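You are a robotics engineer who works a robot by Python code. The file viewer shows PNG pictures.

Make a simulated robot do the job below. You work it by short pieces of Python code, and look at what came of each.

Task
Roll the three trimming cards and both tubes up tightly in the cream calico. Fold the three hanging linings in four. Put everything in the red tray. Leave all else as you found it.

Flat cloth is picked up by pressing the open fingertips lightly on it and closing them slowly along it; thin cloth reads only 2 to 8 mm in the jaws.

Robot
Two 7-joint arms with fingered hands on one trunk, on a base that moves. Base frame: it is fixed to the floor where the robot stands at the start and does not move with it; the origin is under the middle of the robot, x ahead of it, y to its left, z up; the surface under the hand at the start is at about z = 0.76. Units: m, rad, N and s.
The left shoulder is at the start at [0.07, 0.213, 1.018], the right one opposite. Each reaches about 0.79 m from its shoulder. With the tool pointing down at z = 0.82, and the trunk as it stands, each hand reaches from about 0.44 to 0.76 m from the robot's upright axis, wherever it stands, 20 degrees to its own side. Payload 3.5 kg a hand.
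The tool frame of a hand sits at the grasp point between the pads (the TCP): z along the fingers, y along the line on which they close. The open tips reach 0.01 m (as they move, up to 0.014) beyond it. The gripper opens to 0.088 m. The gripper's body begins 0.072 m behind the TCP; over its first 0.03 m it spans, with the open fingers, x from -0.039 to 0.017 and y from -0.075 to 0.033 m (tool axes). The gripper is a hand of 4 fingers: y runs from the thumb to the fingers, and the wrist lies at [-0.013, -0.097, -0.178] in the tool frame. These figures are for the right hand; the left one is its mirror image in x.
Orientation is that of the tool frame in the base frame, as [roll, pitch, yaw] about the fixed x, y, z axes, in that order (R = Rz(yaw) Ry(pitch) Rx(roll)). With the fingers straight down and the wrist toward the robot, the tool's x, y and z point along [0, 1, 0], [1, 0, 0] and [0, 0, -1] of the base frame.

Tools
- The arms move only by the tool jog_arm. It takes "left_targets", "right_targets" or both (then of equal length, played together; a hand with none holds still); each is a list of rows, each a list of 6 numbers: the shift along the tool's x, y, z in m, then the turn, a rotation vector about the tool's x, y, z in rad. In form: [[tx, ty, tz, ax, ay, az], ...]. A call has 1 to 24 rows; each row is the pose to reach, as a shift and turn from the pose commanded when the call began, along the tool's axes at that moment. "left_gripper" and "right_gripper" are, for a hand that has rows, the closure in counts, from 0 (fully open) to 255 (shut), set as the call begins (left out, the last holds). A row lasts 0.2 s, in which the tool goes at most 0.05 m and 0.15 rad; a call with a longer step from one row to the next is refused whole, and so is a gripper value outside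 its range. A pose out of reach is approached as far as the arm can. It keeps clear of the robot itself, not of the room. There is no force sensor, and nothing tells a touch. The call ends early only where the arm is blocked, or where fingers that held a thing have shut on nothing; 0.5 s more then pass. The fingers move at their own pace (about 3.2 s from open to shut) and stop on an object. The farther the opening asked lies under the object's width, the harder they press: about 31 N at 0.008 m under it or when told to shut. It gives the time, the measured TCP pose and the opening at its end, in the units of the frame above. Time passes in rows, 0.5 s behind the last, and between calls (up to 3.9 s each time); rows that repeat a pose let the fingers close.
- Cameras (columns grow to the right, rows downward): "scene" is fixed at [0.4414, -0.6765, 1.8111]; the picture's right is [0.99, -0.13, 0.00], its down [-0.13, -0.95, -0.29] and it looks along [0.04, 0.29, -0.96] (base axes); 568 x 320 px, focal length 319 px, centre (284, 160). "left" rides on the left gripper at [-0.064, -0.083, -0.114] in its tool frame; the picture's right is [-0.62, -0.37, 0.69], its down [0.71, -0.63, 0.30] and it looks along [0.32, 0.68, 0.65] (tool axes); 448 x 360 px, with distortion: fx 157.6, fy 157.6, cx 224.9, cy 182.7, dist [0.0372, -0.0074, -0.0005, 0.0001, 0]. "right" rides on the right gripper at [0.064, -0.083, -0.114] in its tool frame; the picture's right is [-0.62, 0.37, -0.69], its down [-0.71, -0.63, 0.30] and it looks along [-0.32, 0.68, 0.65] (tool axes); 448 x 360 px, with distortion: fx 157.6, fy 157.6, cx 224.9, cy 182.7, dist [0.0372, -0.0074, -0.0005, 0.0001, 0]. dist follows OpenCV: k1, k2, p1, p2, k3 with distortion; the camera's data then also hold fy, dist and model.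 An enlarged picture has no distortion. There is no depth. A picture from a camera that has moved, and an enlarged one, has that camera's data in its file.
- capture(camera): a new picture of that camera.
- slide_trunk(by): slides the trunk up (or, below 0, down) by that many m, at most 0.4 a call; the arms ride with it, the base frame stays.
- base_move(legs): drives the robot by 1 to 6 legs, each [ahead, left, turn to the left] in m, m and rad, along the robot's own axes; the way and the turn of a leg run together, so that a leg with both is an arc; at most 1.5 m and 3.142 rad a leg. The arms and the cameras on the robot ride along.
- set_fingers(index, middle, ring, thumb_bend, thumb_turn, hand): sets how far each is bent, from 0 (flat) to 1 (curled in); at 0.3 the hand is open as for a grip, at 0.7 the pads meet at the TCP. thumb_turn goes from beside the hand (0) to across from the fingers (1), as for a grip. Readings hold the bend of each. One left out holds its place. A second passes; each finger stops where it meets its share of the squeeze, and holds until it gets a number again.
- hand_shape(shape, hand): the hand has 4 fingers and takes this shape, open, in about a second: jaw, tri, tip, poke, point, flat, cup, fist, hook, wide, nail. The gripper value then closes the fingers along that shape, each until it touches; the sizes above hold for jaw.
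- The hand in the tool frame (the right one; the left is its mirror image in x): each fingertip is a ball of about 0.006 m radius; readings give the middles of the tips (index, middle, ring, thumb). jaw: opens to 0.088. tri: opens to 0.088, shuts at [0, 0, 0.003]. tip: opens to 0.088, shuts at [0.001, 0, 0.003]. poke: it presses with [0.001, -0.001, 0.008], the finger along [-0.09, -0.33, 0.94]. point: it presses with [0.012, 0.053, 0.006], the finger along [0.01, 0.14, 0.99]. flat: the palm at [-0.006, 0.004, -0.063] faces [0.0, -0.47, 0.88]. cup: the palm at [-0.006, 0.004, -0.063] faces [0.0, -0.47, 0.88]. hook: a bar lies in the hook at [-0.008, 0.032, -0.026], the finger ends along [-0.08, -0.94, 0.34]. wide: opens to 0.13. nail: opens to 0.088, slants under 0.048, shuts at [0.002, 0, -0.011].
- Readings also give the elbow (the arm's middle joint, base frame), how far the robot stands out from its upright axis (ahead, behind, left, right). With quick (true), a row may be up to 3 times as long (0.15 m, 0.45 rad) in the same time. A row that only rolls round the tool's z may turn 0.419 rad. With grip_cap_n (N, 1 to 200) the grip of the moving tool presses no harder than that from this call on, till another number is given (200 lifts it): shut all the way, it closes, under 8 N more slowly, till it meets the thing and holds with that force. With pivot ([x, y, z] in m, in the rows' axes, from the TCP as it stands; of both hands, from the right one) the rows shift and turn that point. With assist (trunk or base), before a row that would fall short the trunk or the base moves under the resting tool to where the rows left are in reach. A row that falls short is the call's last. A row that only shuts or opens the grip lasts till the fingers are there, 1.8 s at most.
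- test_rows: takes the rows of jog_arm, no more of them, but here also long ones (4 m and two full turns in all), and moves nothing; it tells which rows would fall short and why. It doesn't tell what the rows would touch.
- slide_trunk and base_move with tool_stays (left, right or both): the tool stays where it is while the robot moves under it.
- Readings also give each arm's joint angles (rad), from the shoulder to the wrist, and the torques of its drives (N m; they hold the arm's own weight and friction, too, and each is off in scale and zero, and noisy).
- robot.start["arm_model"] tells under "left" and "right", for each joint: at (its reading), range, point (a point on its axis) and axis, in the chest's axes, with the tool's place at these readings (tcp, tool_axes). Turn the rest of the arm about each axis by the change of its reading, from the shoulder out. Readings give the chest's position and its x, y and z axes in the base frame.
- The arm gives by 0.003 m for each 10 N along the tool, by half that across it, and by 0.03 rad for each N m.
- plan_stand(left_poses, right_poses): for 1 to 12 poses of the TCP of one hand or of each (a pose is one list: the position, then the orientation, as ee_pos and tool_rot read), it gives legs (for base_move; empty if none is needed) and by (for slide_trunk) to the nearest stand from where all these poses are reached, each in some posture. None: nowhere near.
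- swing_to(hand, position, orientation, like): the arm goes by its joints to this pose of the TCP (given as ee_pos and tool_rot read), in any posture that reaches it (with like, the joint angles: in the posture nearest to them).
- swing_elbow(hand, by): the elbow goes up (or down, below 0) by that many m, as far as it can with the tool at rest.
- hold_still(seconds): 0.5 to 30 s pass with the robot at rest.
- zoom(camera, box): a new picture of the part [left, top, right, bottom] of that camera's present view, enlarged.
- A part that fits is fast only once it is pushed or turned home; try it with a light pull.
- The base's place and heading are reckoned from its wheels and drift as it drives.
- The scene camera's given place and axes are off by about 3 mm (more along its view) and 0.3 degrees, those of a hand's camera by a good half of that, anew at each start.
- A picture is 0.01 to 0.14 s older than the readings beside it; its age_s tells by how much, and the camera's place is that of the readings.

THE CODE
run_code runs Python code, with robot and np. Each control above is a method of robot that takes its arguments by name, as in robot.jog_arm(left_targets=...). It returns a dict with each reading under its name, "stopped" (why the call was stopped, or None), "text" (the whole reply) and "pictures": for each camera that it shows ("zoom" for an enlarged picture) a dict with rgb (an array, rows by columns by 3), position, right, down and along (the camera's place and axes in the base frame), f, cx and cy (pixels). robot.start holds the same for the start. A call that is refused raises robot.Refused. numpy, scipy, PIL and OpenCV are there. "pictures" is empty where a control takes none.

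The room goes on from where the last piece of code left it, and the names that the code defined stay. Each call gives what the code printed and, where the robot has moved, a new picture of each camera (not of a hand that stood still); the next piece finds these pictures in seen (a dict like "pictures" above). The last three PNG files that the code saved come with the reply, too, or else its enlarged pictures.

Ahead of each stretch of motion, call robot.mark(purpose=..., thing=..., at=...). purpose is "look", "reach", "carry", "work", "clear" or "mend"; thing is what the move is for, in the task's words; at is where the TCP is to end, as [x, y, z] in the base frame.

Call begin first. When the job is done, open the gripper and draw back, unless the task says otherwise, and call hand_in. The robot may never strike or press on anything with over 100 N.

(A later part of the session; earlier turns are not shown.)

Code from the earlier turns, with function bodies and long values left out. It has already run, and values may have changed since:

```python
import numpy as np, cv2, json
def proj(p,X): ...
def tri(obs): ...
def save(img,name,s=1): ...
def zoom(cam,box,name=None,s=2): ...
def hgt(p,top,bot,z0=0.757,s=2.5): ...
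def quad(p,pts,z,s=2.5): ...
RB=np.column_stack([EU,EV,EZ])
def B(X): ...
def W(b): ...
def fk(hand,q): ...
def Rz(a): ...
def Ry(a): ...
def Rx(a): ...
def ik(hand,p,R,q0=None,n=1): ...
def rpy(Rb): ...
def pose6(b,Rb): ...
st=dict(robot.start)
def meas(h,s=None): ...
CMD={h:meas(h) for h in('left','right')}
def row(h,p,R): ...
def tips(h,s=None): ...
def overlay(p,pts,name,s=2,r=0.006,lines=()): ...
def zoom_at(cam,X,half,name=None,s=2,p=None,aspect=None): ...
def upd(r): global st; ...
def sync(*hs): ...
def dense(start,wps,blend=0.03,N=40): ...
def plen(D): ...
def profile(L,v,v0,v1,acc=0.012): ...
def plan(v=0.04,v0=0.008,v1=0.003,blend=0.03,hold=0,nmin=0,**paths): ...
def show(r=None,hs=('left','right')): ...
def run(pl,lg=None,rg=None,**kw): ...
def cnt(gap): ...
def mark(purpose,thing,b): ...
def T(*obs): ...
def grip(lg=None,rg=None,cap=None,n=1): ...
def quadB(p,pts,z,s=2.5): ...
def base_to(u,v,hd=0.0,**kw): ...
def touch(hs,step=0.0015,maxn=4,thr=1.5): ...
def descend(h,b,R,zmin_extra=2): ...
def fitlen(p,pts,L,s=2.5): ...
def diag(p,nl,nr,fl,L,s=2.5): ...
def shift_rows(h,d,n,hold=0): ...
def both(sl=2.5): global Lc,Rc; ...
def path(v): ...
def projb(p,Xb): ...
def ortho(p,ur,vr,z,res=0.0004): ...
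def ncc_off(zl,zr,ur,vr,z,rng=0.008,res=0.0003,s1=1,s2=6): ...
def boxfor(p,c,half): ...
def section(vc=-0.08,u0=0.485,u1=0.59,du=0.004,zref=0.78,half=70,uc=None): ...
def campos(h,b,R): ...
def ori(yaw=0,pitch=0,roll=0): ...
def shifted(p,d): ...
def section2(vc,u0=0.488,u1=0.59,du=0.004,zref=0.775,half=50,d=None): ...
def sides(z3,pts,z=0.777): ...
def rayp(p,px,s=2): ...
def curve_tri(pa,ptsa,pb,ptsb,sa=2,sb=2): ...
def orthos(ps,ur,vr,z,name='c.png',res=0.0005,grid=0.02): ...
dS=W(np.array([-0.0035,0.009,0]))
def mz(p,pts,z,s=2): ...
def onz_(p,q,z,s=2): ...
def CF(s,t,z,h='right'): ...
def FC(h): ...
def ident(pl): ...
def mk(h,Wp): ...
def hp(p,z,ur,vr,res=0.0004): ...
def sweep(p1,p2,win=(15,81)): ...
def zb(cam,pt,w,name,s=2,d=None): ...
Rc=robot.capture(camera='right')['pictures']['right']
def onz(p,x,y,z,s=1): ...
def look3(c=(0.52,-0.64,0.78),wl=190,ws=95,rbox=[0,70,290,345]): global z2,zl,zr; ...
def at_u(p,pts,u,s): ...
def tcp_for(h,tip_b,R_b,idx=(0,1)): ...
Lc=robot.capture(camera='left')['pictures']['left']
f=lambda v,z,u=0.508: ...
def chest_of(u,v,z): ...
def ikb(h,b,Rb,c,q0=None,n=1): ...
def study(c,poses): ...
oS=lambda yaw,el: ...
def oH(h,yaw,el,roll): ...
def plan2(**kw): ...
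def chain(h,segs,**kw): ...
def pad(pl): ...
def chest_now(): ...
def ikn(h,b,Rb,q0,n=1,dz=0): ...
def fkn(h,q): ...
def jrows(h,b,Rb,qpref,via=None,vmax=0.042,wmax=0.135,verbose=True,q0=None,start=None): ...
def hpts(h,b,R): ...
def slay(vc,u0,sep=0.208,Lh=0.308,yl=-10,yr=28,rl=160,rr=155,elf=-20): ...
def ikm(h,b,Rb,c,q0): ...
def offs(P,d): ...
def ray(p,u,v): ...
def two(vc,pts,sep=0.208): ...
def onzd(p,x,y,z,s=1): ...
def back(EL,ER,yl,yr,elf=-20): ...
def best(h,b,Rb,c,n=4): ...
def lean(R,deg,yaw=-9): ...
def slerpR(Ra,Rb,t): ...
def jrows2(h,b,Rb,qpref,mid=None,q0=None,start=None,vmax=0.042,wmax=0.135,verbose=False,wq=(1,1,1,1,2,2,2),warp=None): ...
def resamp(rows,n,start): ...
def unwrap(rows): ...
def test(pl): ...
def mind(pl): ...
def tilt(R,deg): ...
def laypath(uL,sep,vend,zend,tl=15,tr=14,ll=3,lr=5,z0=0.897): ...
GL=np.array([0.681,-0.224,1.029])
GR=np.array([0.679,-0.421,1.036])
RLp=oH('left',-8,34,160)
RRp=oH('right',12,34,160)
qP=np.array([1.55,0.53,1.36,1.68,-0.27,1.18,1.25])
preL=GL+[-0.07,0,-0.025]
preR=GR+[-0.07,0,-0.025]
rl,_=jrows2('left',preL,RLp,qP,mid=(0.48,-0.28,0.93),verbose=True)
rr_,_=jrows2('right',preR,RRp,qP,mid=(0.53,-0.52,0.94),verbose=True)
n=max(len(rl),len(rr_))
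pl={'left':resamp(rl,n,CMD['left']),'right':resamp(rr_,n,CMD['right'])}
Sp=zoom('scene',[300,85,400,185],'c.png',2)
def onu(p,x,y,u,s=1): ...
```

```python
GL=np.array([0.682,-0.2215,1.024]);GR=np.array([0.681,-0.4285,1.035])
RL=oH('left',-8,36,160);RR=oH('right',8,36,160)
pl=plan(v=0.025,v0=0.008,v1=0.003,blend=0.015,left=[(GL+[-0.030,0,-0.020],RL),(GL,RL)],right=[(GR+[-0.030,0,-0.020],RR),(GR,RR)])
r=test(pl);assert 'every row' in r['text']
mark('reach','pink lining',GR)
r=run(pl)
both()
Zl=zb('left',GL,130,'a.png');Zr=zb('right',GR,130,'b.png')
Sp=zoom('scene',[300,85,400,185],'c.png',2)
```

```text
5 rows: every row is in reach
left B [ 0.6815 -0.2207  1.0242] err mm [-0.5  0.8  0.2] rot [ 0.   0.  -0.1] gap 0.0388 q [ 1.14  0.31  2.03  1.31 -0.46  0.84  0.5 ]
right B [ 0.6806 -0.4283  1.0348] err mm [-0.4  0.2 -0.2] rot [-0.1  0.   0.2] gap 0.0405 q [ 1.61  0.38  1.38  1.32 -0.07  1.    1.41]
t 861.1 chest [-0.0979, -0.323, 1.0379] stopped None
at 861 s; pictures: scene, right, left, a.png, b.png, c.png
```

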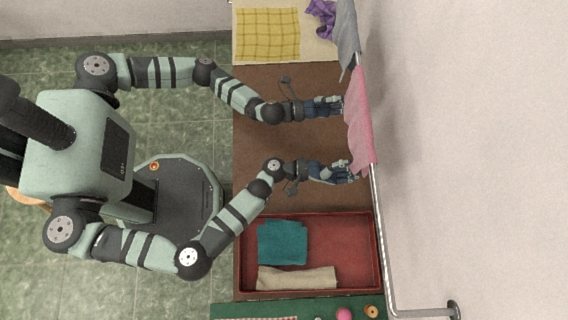

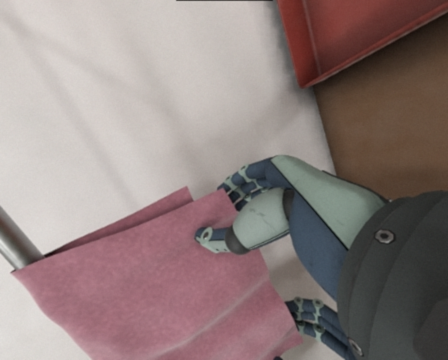

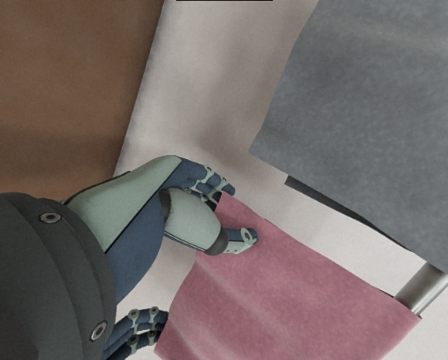

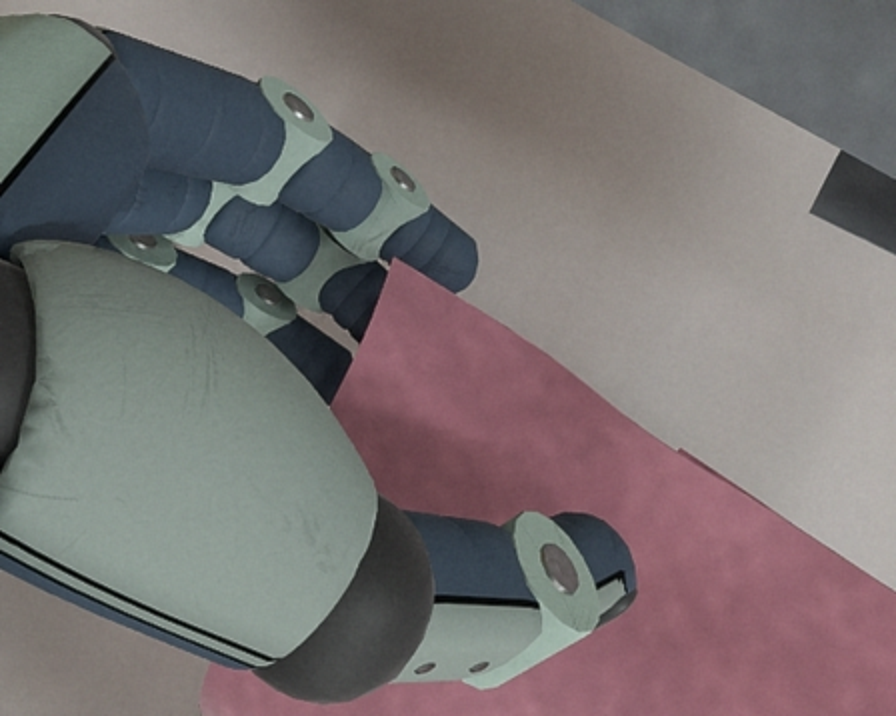

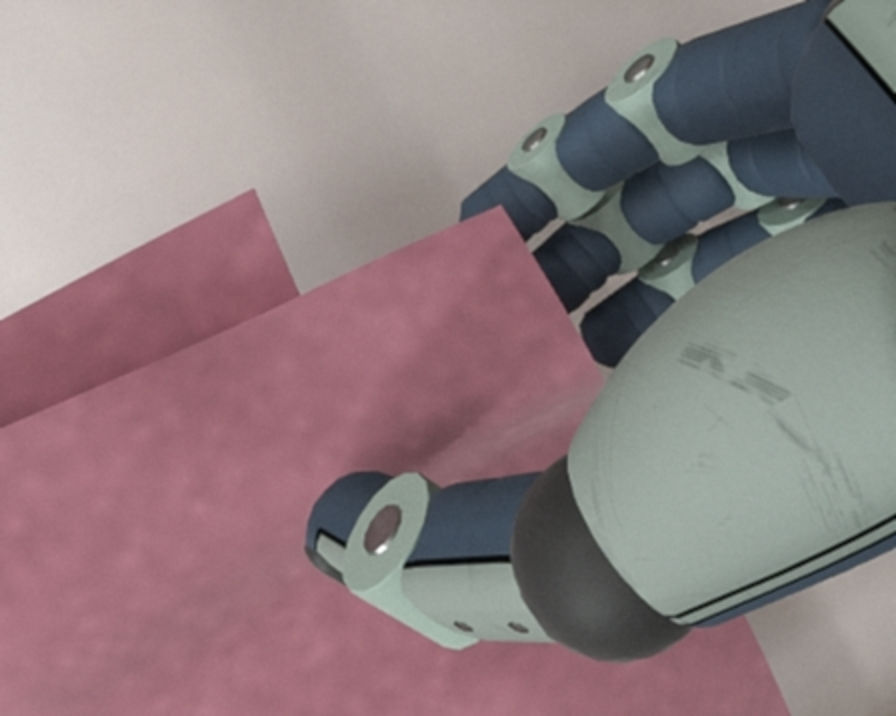

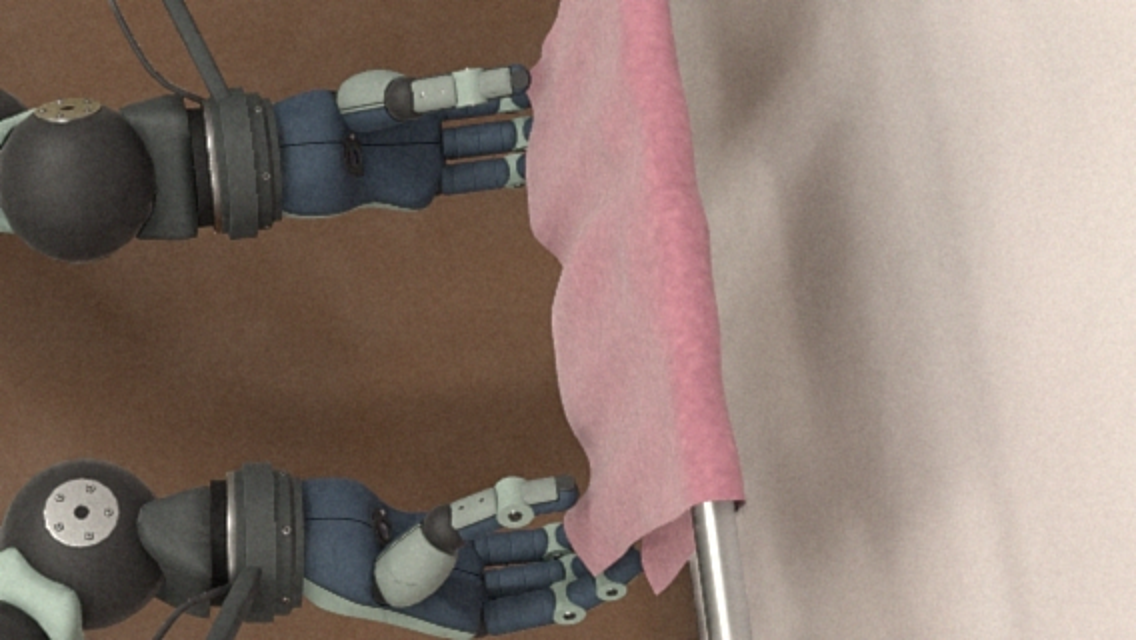

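```python
mark('work','pink lining',GR)
r=grip(255,255,cap=7,n=2)
both()
Zl=zb('left',GL,110,'a.png');Zr=zb('right',GR,110,'b.png')
def liftpath(vL,vR,yl=-8,yr=8):
    return {h:[((0.585,v,1.09),oH(h,y,36,160)),((0.53,v,1.25),oH(h,y,36,160)),((0.485,v,1.40),oH(h,y,38,160))] for h,v,y in (('left',vL,yl),('right',vR,yr))}
for (yl,yr,rol,ror) in ((0,8,160,160),(0,15,160,160),(-5,20,155,160),(5,5,160,155)):
    YL,YR,ROL,ROR=yl,yr,rol,ror
    P=liftpath(-0.2205,-0.4295)
    Q=two(-0.315,[(0.47,1.095,25),(0.487,1.058,22),(0.525,1.025,18),(0.662,0.885,0,0.005),(0.57,0.82,-15),(0.53,0.79,-20),(0.47,0.82,-20)],sep=0.209)
    print(yl,yr,rol,ror,end=' ');test(plan(v=0.04,**{h:P[h]+Q[h] for h in P}))
```

```text
left B [ 0.6805 -0.2211  1.0251] err mm [-1.5  0.4  1.1] rot [ 0.   0.  -0.1] gap 0.0 q [ 1.14  0.31  2.03  1.31 -0.46  0.85  0.5 ]
right B [ 0.6806 -0.4283  1.0349] err mm [-0.4  0.2 -0.1] rot [-0.1  0.   0.2] gap 0.0 q [ 1.61  0.38  1.38  1.32 -0.07  1.    1.41]
t 864.6 chest [-0.0979, -0.323, 1.0379] stopped None
  tips [[-0.0048, 0.0029, 0.0043], [0.009, 0.0005, 0.0045], [0.0236, -0.0014, 0.0009], [0.0008, -0.0028, 0.0035]] [0.69, 0.71, 0.72, 0.21, 1.0]
  tips [[0.0055, 0.0039, 0.0037], [-0.009, -0.0001, 0.0044], [-0.024, -0.001, 0.0004], [0.0, -0.0059, 0.0037]] [0.69, 0.71, 0.72, 0.7, 1.0]
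0 8 160 160 35 rows: every row is in reach
0 15 160 160 35 rows: right hand would fall short: row 21, 22, 23, 24 (row 21: joint 3, 5 at its end; short by 0.036 m and 0.07 rad; another posture of the arm reaches the last pose)
-5 20 155 160 35 rows: every row is in reach
5 5 160 155 35 rows: every row is in reach
at 865 s; pictures: scene, right, left, a.png, b.png
```

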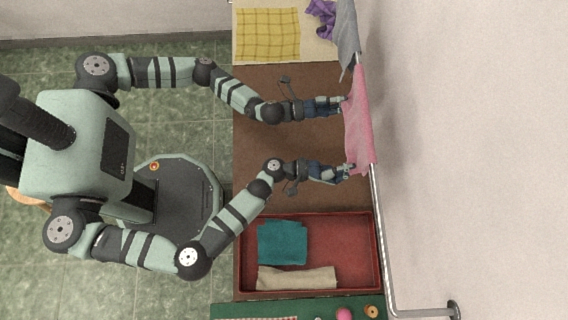

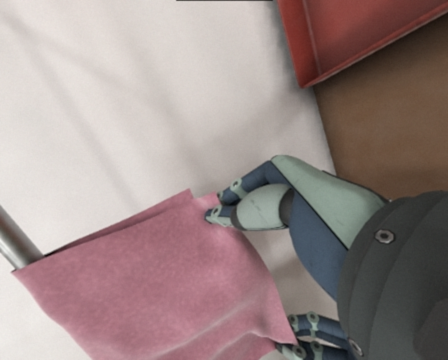

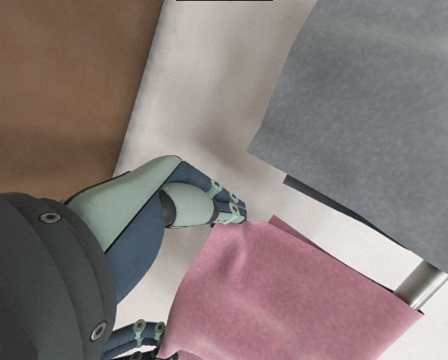

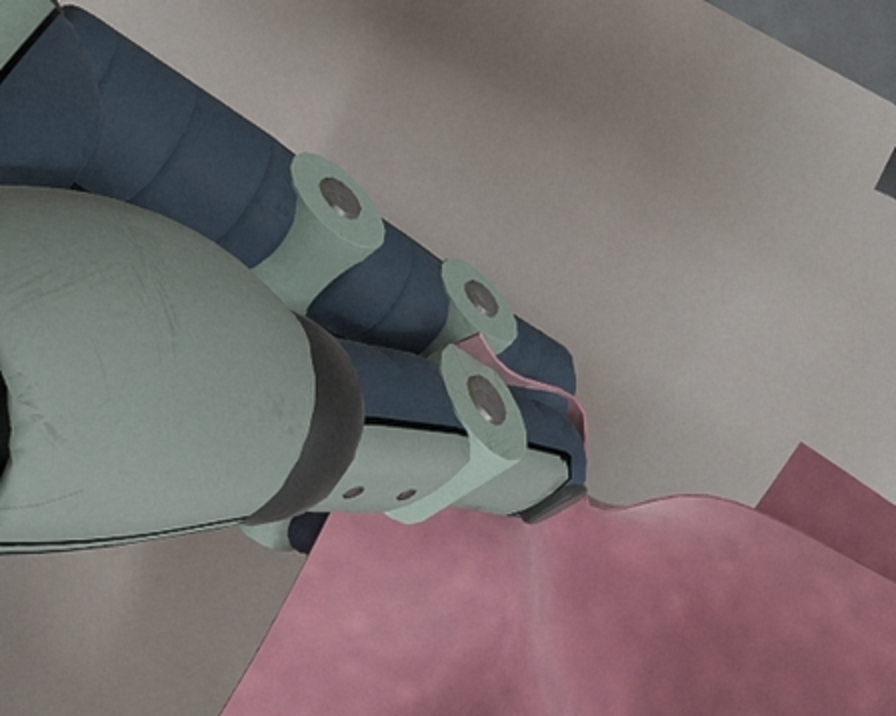

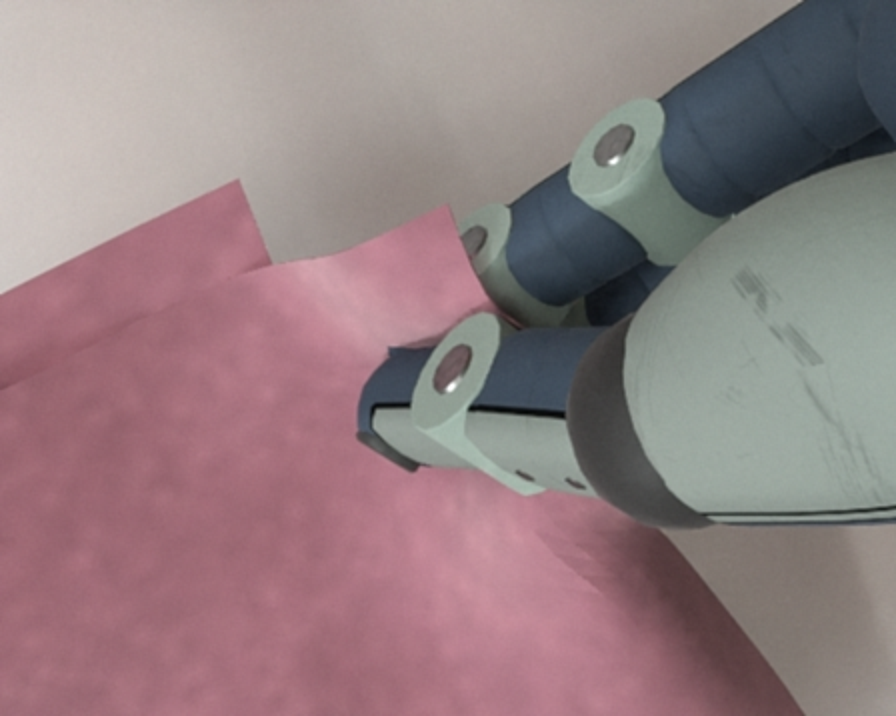

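```python
YL,YR,ROL,ROR=0,8,160,160
P=liftpath(-0.2225,-0.4275,-6,8)
plA=plan(v=0.03,v0=0.006,v1=0.004,blend=0.06,**P)
k=next(i for i,x in enumerate(plA['left']) if B(x[0])[2]>1.13)
mark('carry','pink lining',P['right'][-1][0])
plB=plan(v=0.025,v0=0.006,v1=0.006,blend=0.05,**{h:[P[h][0],(B(plA[h][k][0]),P[h][0][1])] for h in P})
r=run(plB)
print(st['left_fingertips'],st['right_fingertips'])
both()
Zl=zb('left',B(CMD['left'][0]),110,'a.png');Zr=zb('right',B(CMD['right'][0]),110,'b.png')
```

```text
left B [ 0.5705 -0.2214  1.1319] err mm [-1.4  1.1  1.2] rot [-0.   0.  -0.2] gap 0.0 q [ 1.31  0.46  1.96  1.83 -0.68  1.36  0.29]
right B [ 0.5696 -0.4272  1.1352] err mm [-0.4  0.3 -0.1] rot [-0.2  0.2  0.1] gap 0.0 q [1.48 0.53 1.98 1.84 0.39 1.35 1.31]
t 866.9 chest [-0.0984, -0.323, 1.0379] stopped None
[[-0.0048, 0.0029, 0.0043], [0.009, 0.0005, 0.0045], [0.0236, -0.0014, 0.0009], [0.0008, -0.0028, 0.0035]] [[0.0055, 0.0039, 0.0037], [-0.009, -0.0001, 0.0044], [-0.024, -0.001, 0.0004], [0.0, -0.0059, 0.0037]]
at 867 s; pictures: scene, right, left, a.png, b.png
```

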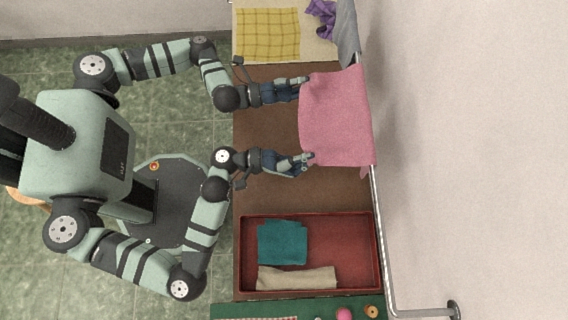

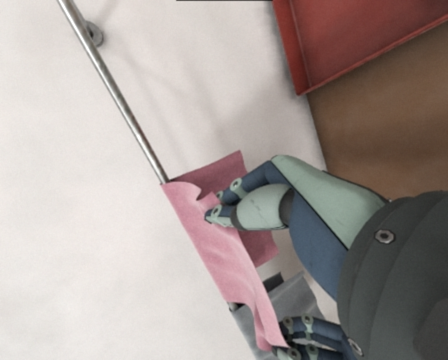

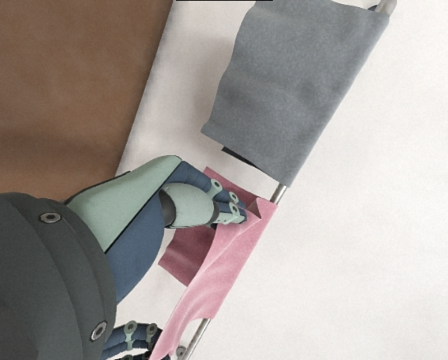

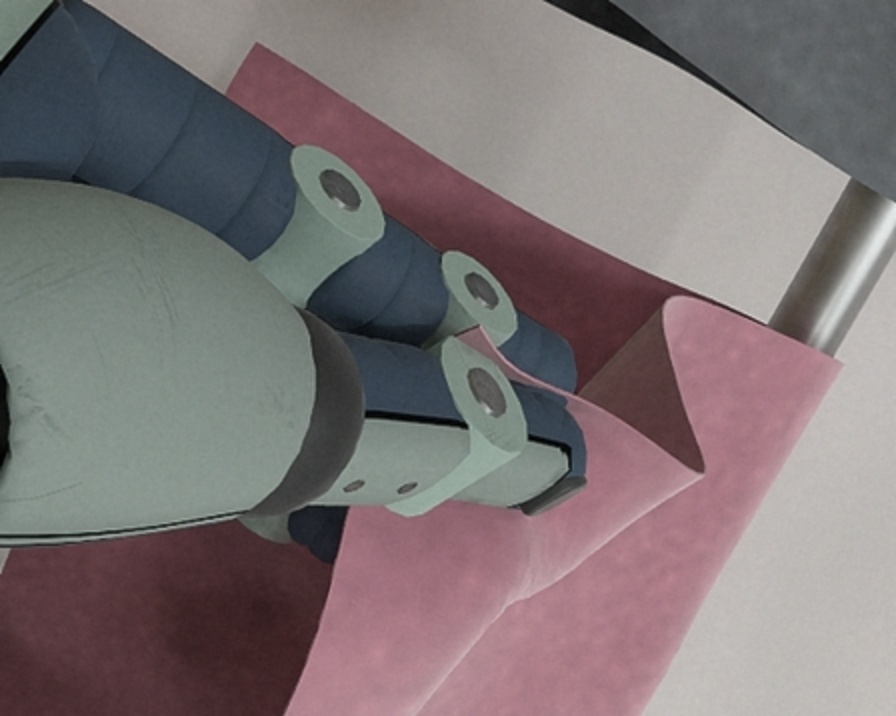

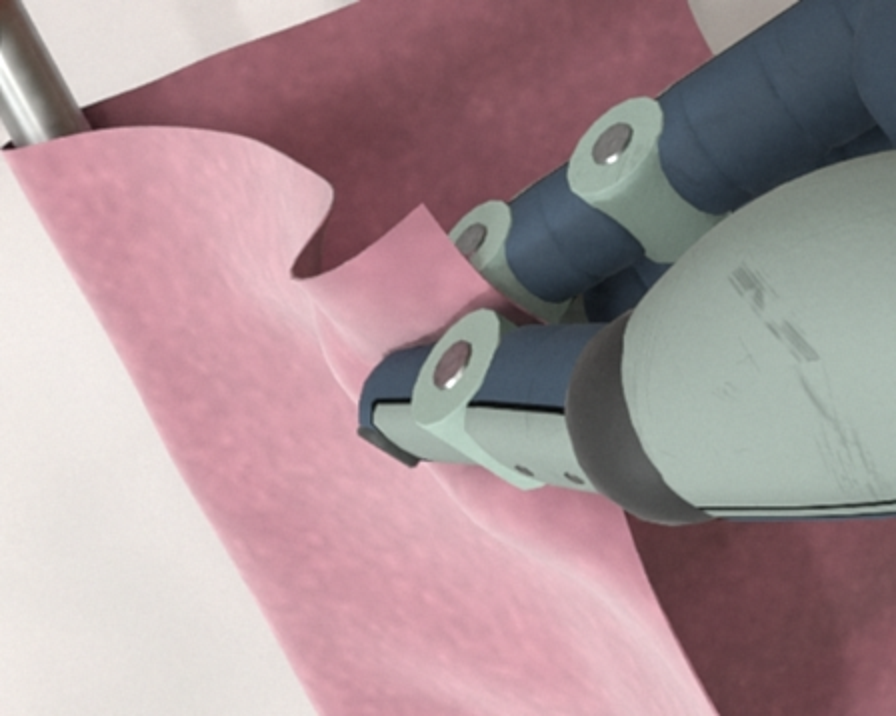

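```python
P={h:[((0.53,v,1.25),oH(h,y,36,160)),((0.475,v,1.405),oH(h,y,38,160))] for h,v,y in (('left',-0.2215,-4),('right',-0.4275,8))}
pl=plan(v=0.03,v0=0.006,v1=0.004,blend=0.06,**P);r=test(pl);assert 'every row' in r['text']
r=run(pl)
print(st['left_fingertips'],st['right_fingertips'])
```

```text
13 rows: every row is in reach
left B [ 0.4734 -0.2202  1.4063] err mm [-1.6  1.3  1.3] rot [ 0.1 -0.2 -0.1] gap 0.0 q [ 1.77  0.12  2.47  1.6  -0.46  1.74 -0.08]
right B [ 0.474  -0.4265  1.4053] err mm [-1.   1.   0.3] rot [-0.   0.   0.1] gap 0.0 q [ 1.72  0.05  2.58  1.6  -0.3   1.7  -0.03]
t 870.0 chest [-0.0987, -0.3228, 1.0378] stopped None
[[-0.0048, 0.0029, 0.0043], [0.009, 0.0005, 0.0045], [0.0236, -0.0014, 0.0009], [0.0008, -0.0028, 0.0035]] [[0.0055, 0.0039, 0.0037], [-0.009, -0.0001, 0.0044], [-0.024, -0.001, 0.0004], [0.0, -0.0059, 0.0037]]
at 870 s; pictures: scene, right, left
```

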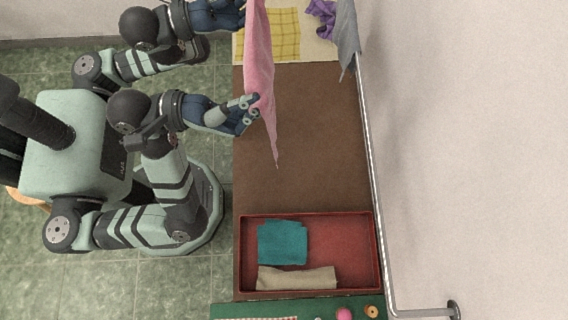

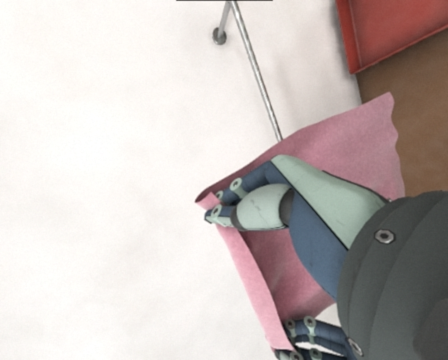

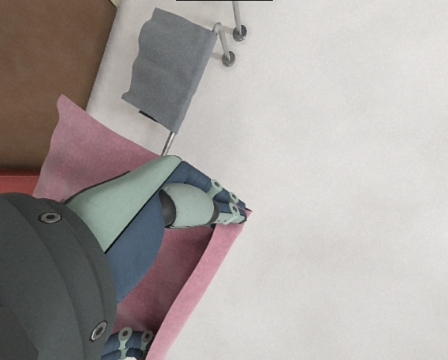

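```python
for (yl,yr,rol,ror) in ((0,0,160,160),(0,8,160,160),(4,-4,160,160),(4,-4,155,155),(0,0,153,153),(8,-8,165,165)):
    YL,YR,ROL,ROR=yl,yr,rol,ror
    Q=two(-0.315,[(0.47,1.095,25),(0.487,1.058,22),(0.525,1.025,18),(0.662,0.885,0,0.005),(0.57,0.82,-15),(0.53,0.79,-20),(0.47,0.82,-20)],sep=0.206)
    print(yl,yr,rol,ror,end=' ');test(plan(v=0.04,**Q))
```

```text
0 0 160 160 24 rows: every row is in reach
0 8 160 160 24 rows: every row is in reach
4 -4 160 160 24 rows: every row is in reach
4 -4 155 155 24 rows: left hand would fall short: row 9, 16 (row 9: the arm would meet the other arm; short by 0.014 m and 0.017 rad; another posture of the arm reaches the last pose) | right hand would fall short: row 9, 10, 11, 12, 13, 14, 15, 16, 24 (row 9: the arm would meet the other arm; short by 0.01 m and 0.017 rad; another posture of the arm reaches the last pose)
0 0 153 153 24 rows: every row is in reach
8 -8 165 165 24 rows: left hand would fall short: row 9 (row 9: the arm would meet the other arm; short by 0.004 m and 0.0 rad; another posture of the arm reaches the last pose)
at 872 s; pictures: scene
```

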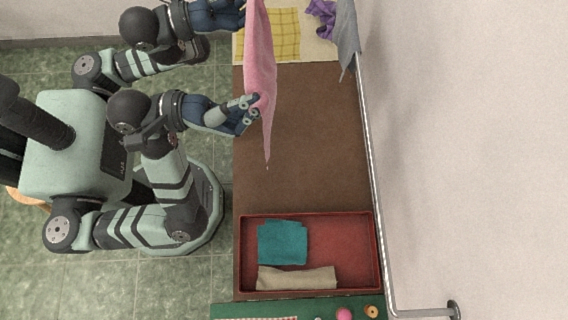

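```python
for (yl,yr) in ((-3,3),(0,0)):
    YL,YR,ROL,ROR=yl,yr,160,160
    Q=two(-0.315,[(0.47,1.085,25),(0.487,1.058,22),(0.525,1.025,18),(0.662,0.885,0,0.005),(0.57,0.82,-15),(0.53,0.79,-20),(0.47,0.82,-20)],sep=0.206)
    r=test(plan(v=0.04,**Q))
    if 'every row' in r['text']: break
assert 'every row' in r['text']
pl=plan(v=0.03,v0=0.006,v1=0.003,**{h:Q[h][:1] for h in Q})
mark('carry','pink lining',Q['right'][0][0])
r=run(pl)
```

```text
24 rows: every row is in reach
left B [ 0.4678 -0.2115  1.0854] err mm [-2.2  0.5  0.4] rot [-0.1 -0.1  0. ] gap 0.0 q [ 1.42  0.62  1.8   2.26 -0.46  1.84  0.63]
right B [ 0.4688 -0.4178  1.0854] err mm [-1.2  0.2  0.4] rot [-0.1  0.   0.2] gap 0.0 q [ 1.42  0.51  1.81  2.2  -0.36  1.87  0.7 ]
t 876.0 chest [-0.0987, -0.3227, 1.0387] stopped None
at 876 s; pictures: scene, right, left
```

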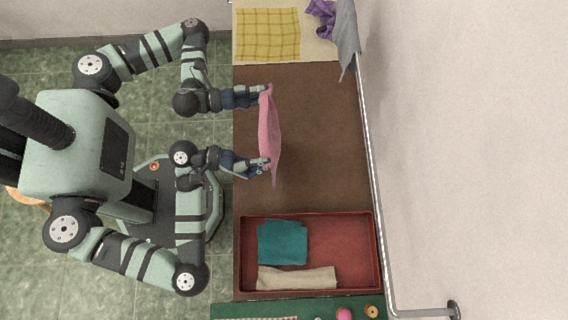

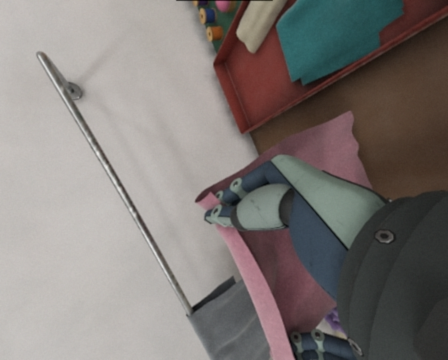

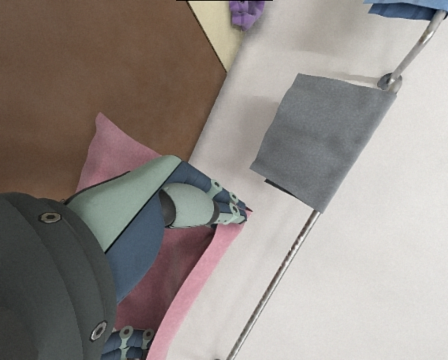

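```python
both()
Sz=zoom('scene',[215,55,375,215],'c.png',2)
print(st['left_fingertips'],st['right_fingertips'])
```

```text
[[-0.005, 0.0022, 0.0041], [0.009, 0.0005, 0.0045], [0.0236, -0.0014, 0.0009], [0.0001, -0.0048, 0.0036]] [[0.0055, 0.0039, 0.0037], [-0.009, -0.0001, 0.0044], [-0.024, -0.001, 0.0004], [0.0, -0.0059, 0.0037]]
at 876 s; pictures: a.png, b.png, c.png
```

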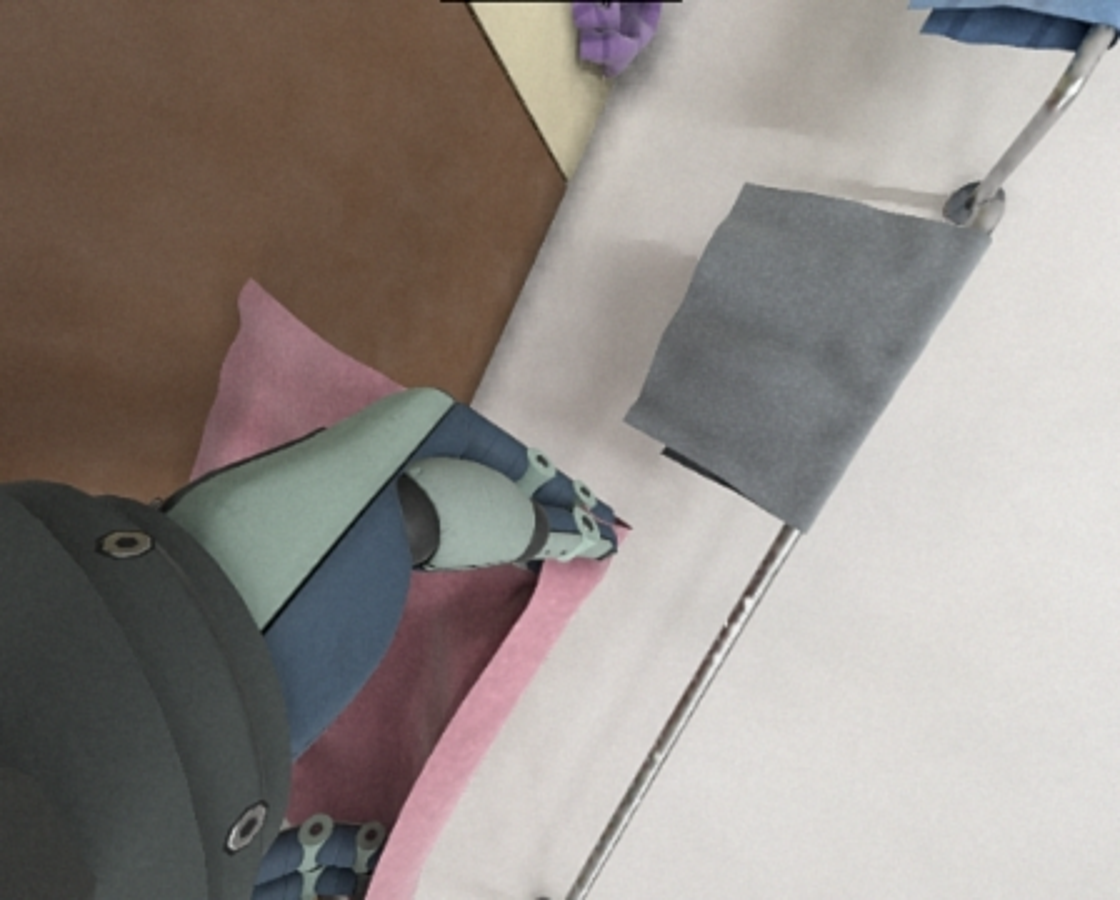

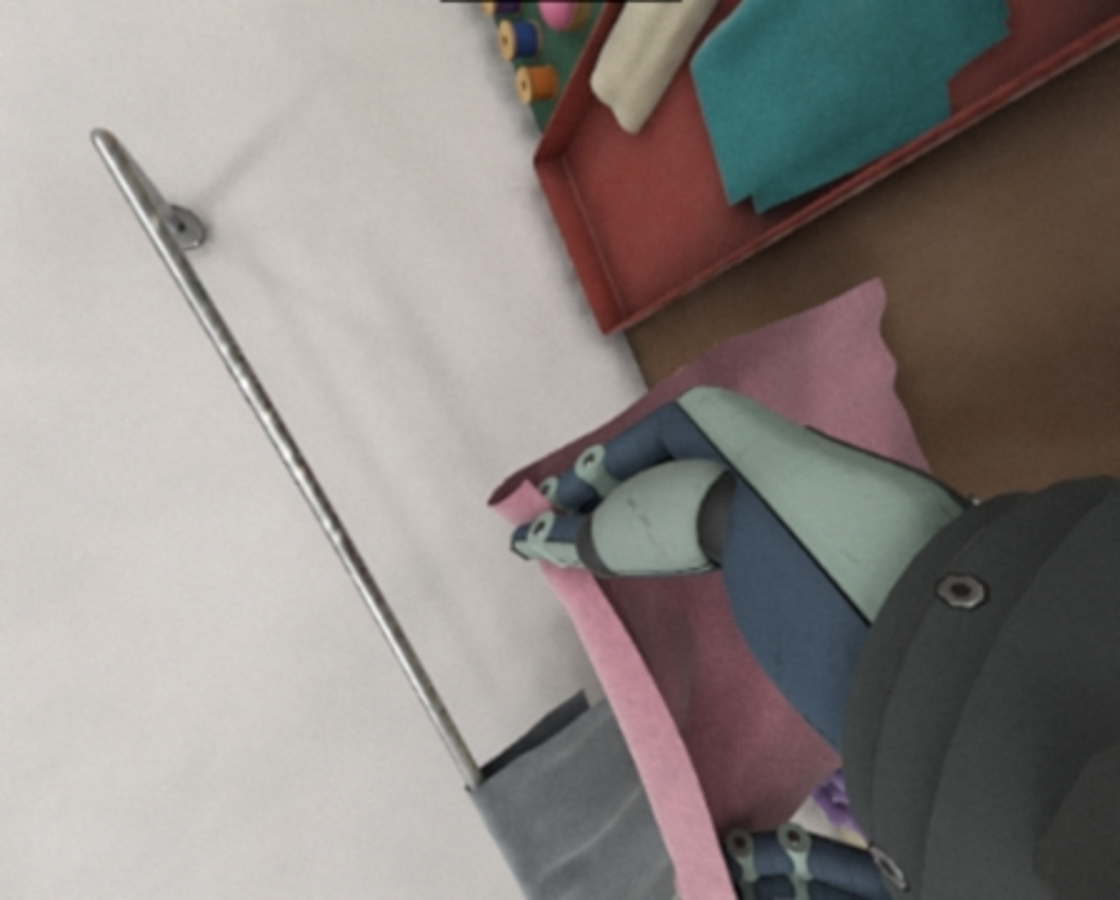

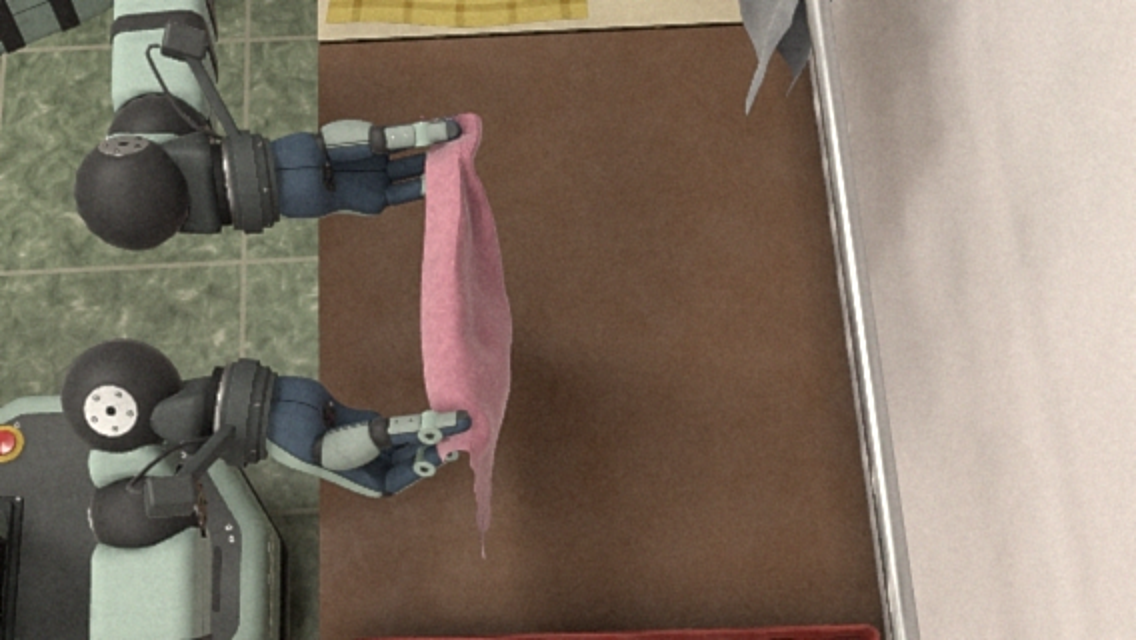

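```python
print(T((shifted(Sz,dS),484,558,2),(Rc,880,278,2.5)))
P=two(-0.315,[(0.483,1.058,22),(0.52,1.025,18),(0.657,0.885,0)],sep=0.206)
pl=plan(v=0.024,v0=0.005,v1=0.003,**P);r=test(pl);assert 'every row' in r['text']
mark('work','pink lining',P['right'][-1][0])
r=run(pl)
both()
Sz=zoom('scene',[215,75,395,215],'c.png',2)
```

```text
(array([ 0.4701, -0.4352,  0.8024]), array([0.0044, 0.0044]))
14 rows: every row is in reach
left B [ 0.656  -0.2119  0.8851] err mm [-1.   0.1  0.1] rot [-0.1 -0.3  0.2] gap 0.0 q [ 0.88  0.11  2.46  1.32 -0.36  1.28  0.04]
right B [ 0.6568 -0.4179  0.885 ] err mm [-0.2  0.1  0. ] rot [-0.3 -0.2 -0.2] gap 0.0 q [ 0.96  0.08  2.35  1.26 -0.26  1.3   0.23]
t 879.4 chest [-0.0982, -0.3228, 1.0387] stopped None
at 880 s; pictures: scene, right, left, a.png, b.png, c.png
```

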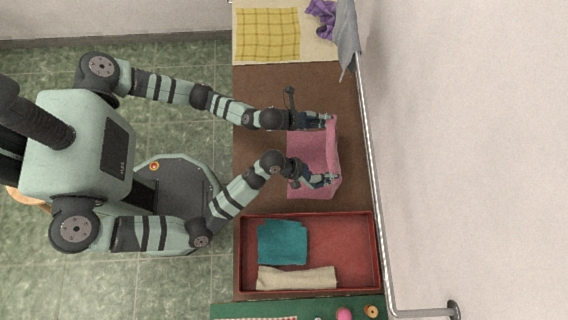

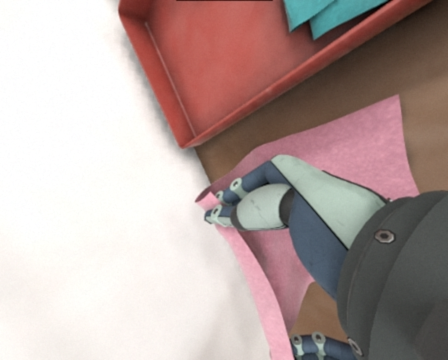

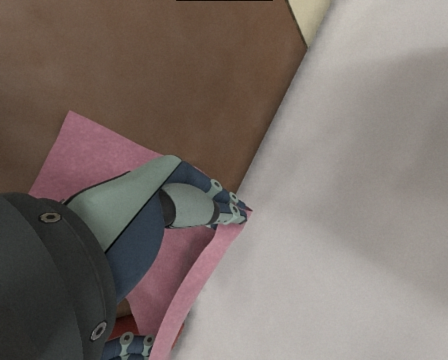

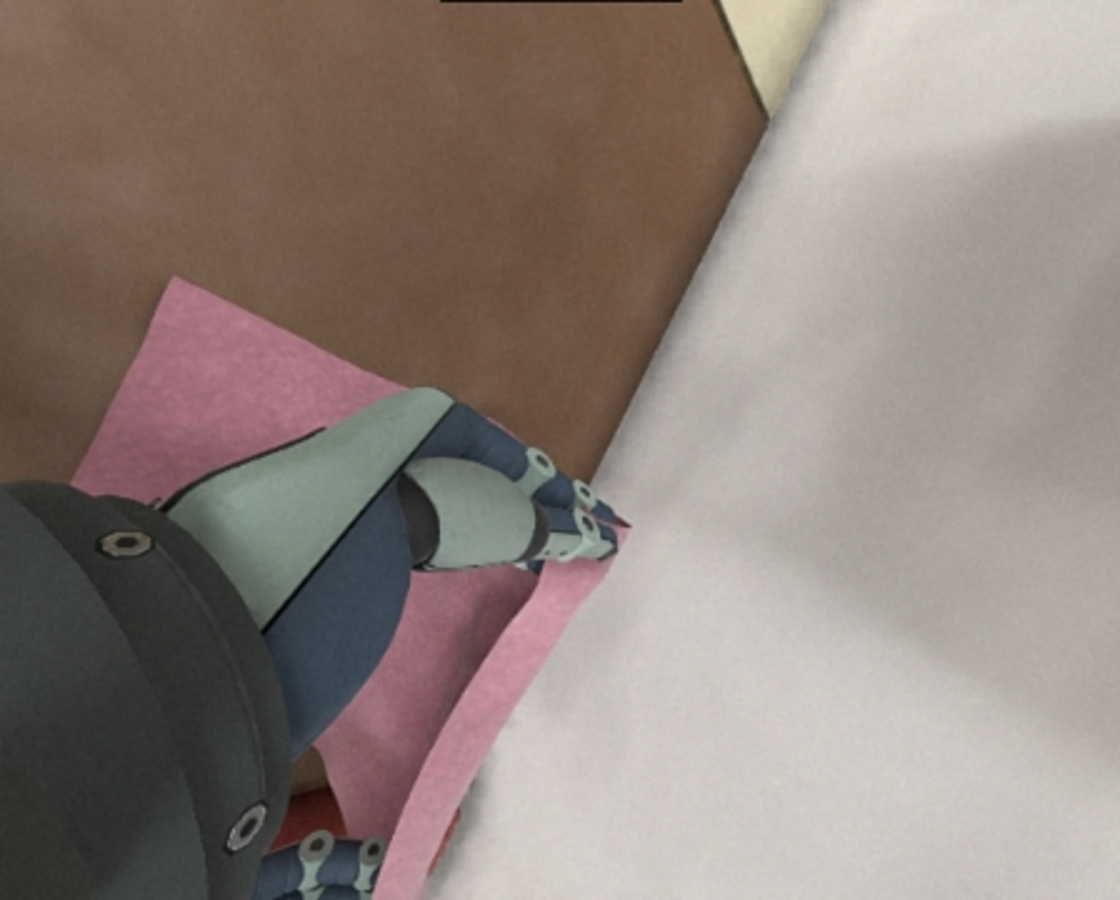

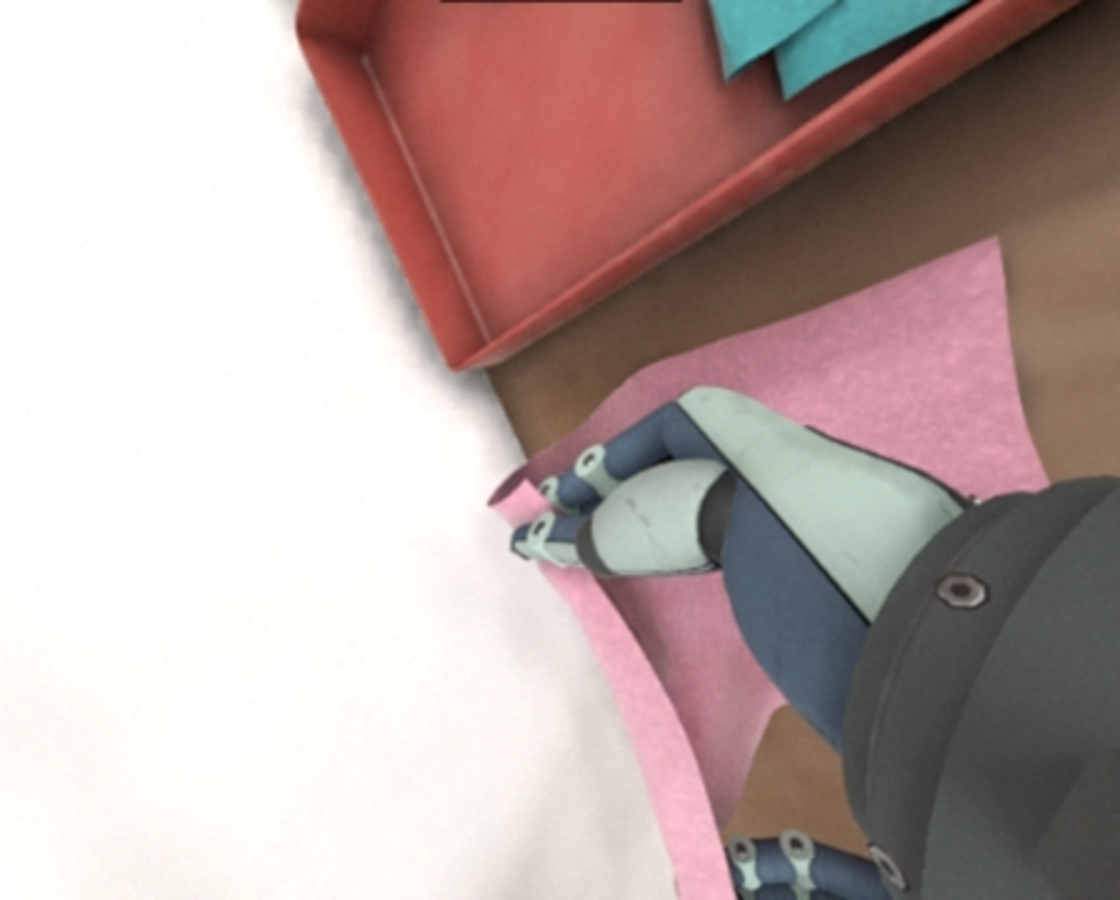

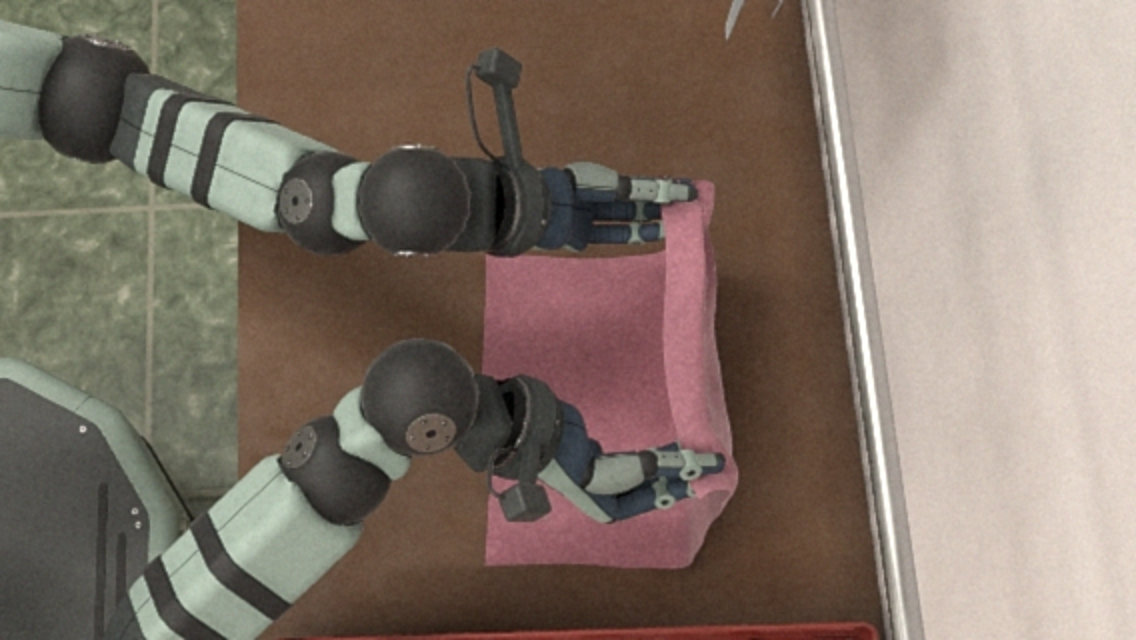

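```python
print('L corner',onzd(Lc,173,276,0.761,2.5),'edge',onzd(Lc,400,384,0.761,2.5),'hem',onzd(Lc,75,480,0.761,2.5))
print('R corner',onzd(Rc,997,236,0.761,2.5),'edge',onzd(Rc,750,330,0.761,2.5),'hem',onzd(Rc,1047,480,0.761,2.5),'left edge',onzd(Rc,835,748,0.761,2.5))
for xy in ((486,255),(485,565),(620,256),(620,565)): print(onzd(shifted(Sz,dS),*xy,0.761,2))
Zl=zb('left',B(CMD['left'][0]),90,'a.png');Zr=zb('right',B(CMD['right'][0]),90,'b.png')
```

```text
L corner [ 0.5206 -0.1904  0.761 ] edge [ 0.6105 -0.1976  0.761 ] hem [ 0.5138 -0.2793  0.761 ]
R corner [ 0.5075 -0.4454  0.761 ] edge [ 0.5898 -0.4521  0.761 ] hem [ 0.5148 -0.3502  0.761 ] left edge [ 0.6345 -0.1926  0.761 ]
[ 0.5252 -0.1967  0.761 ]
[ 0.5124 -0.4386  0.761 ]
[ 0.6288 -0.2024  0.761 ]
[ 0.6103 -0.4432  0.761 ]
at 880 s; pictures: a.png, b.png
```

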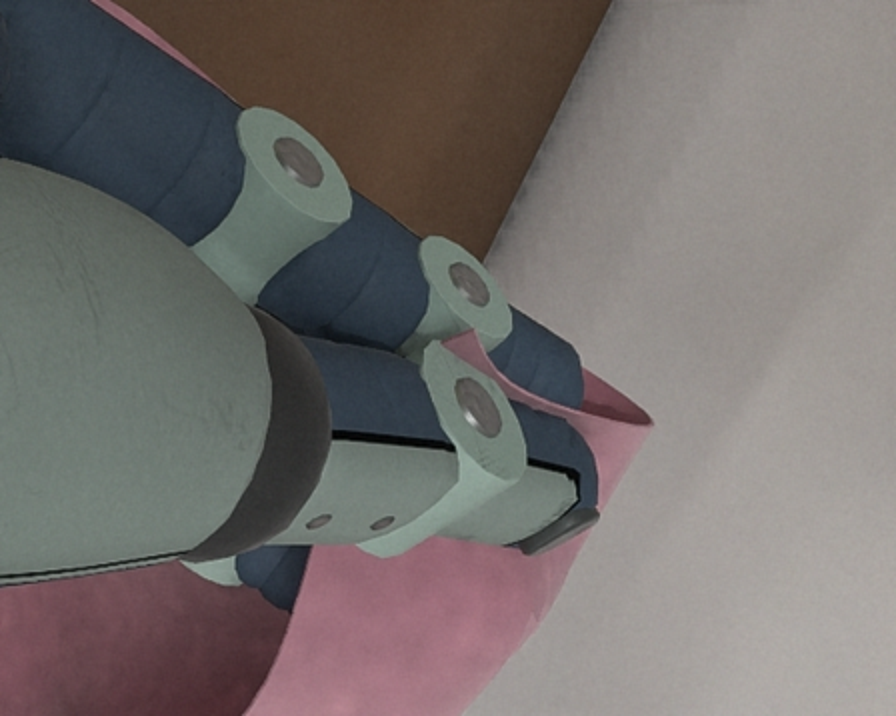

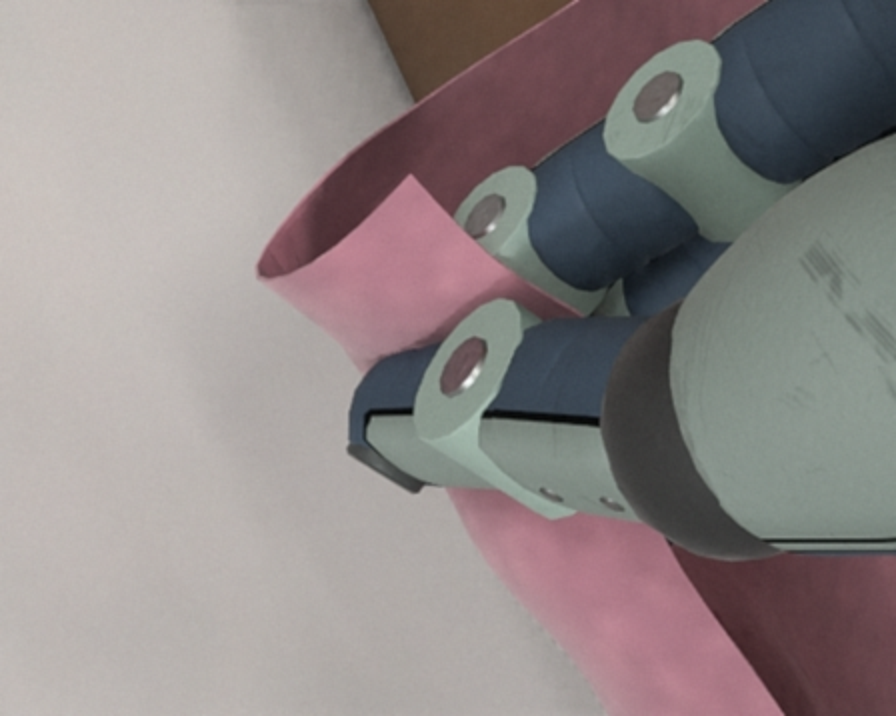

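```python
EL=np.array([0.547,-0.2035,0.790]);ER=np.array([0.534,-0.4215,0.790])
for yl,yr in ((-4,1),(-3,3),(0,0)):
    pl=plan(v=0.018,v0=0.005,v1=0.003,**back(EL,ER,yl,yr));r=test(pl)
    if 'every row' in r['text']: break
assert 'every row' in r['text']
print(hpts('right',ER,pl['right'][-1][1]).min(0))
mark('work','pink lining',ER)
r=run(pl)
both()
Sz=zoom('scene',[235,105,355,205],'c.png',2)
```

```text
10 rows: every row is in reach
[ 0.3754 -0.453   0.7664]
left B [ 0.5456 -0.2042  0.7908] err mm [-1.4 -0.7  0.8] rot [-0.3 -0.1 -0.1] gap 0.0 q [ 0.64  0.2   2.47  1.67 -0.35  1.67 -0.01]
right B [ 0.5331 -0.4216  0.7899] err mm [-0.9 -0.1 -0.1] rot [ 0.   0.2 -0.3] gap 0.0 q [ 0.7   0.17  2.33  1.64 -0.28  1.73  0.22]
t 882.2 chest [-0.0987, -0.3229, 1.0386] stopped None
at 882 s; pictures: scene, right, left, a.png, b.png, c.png
```

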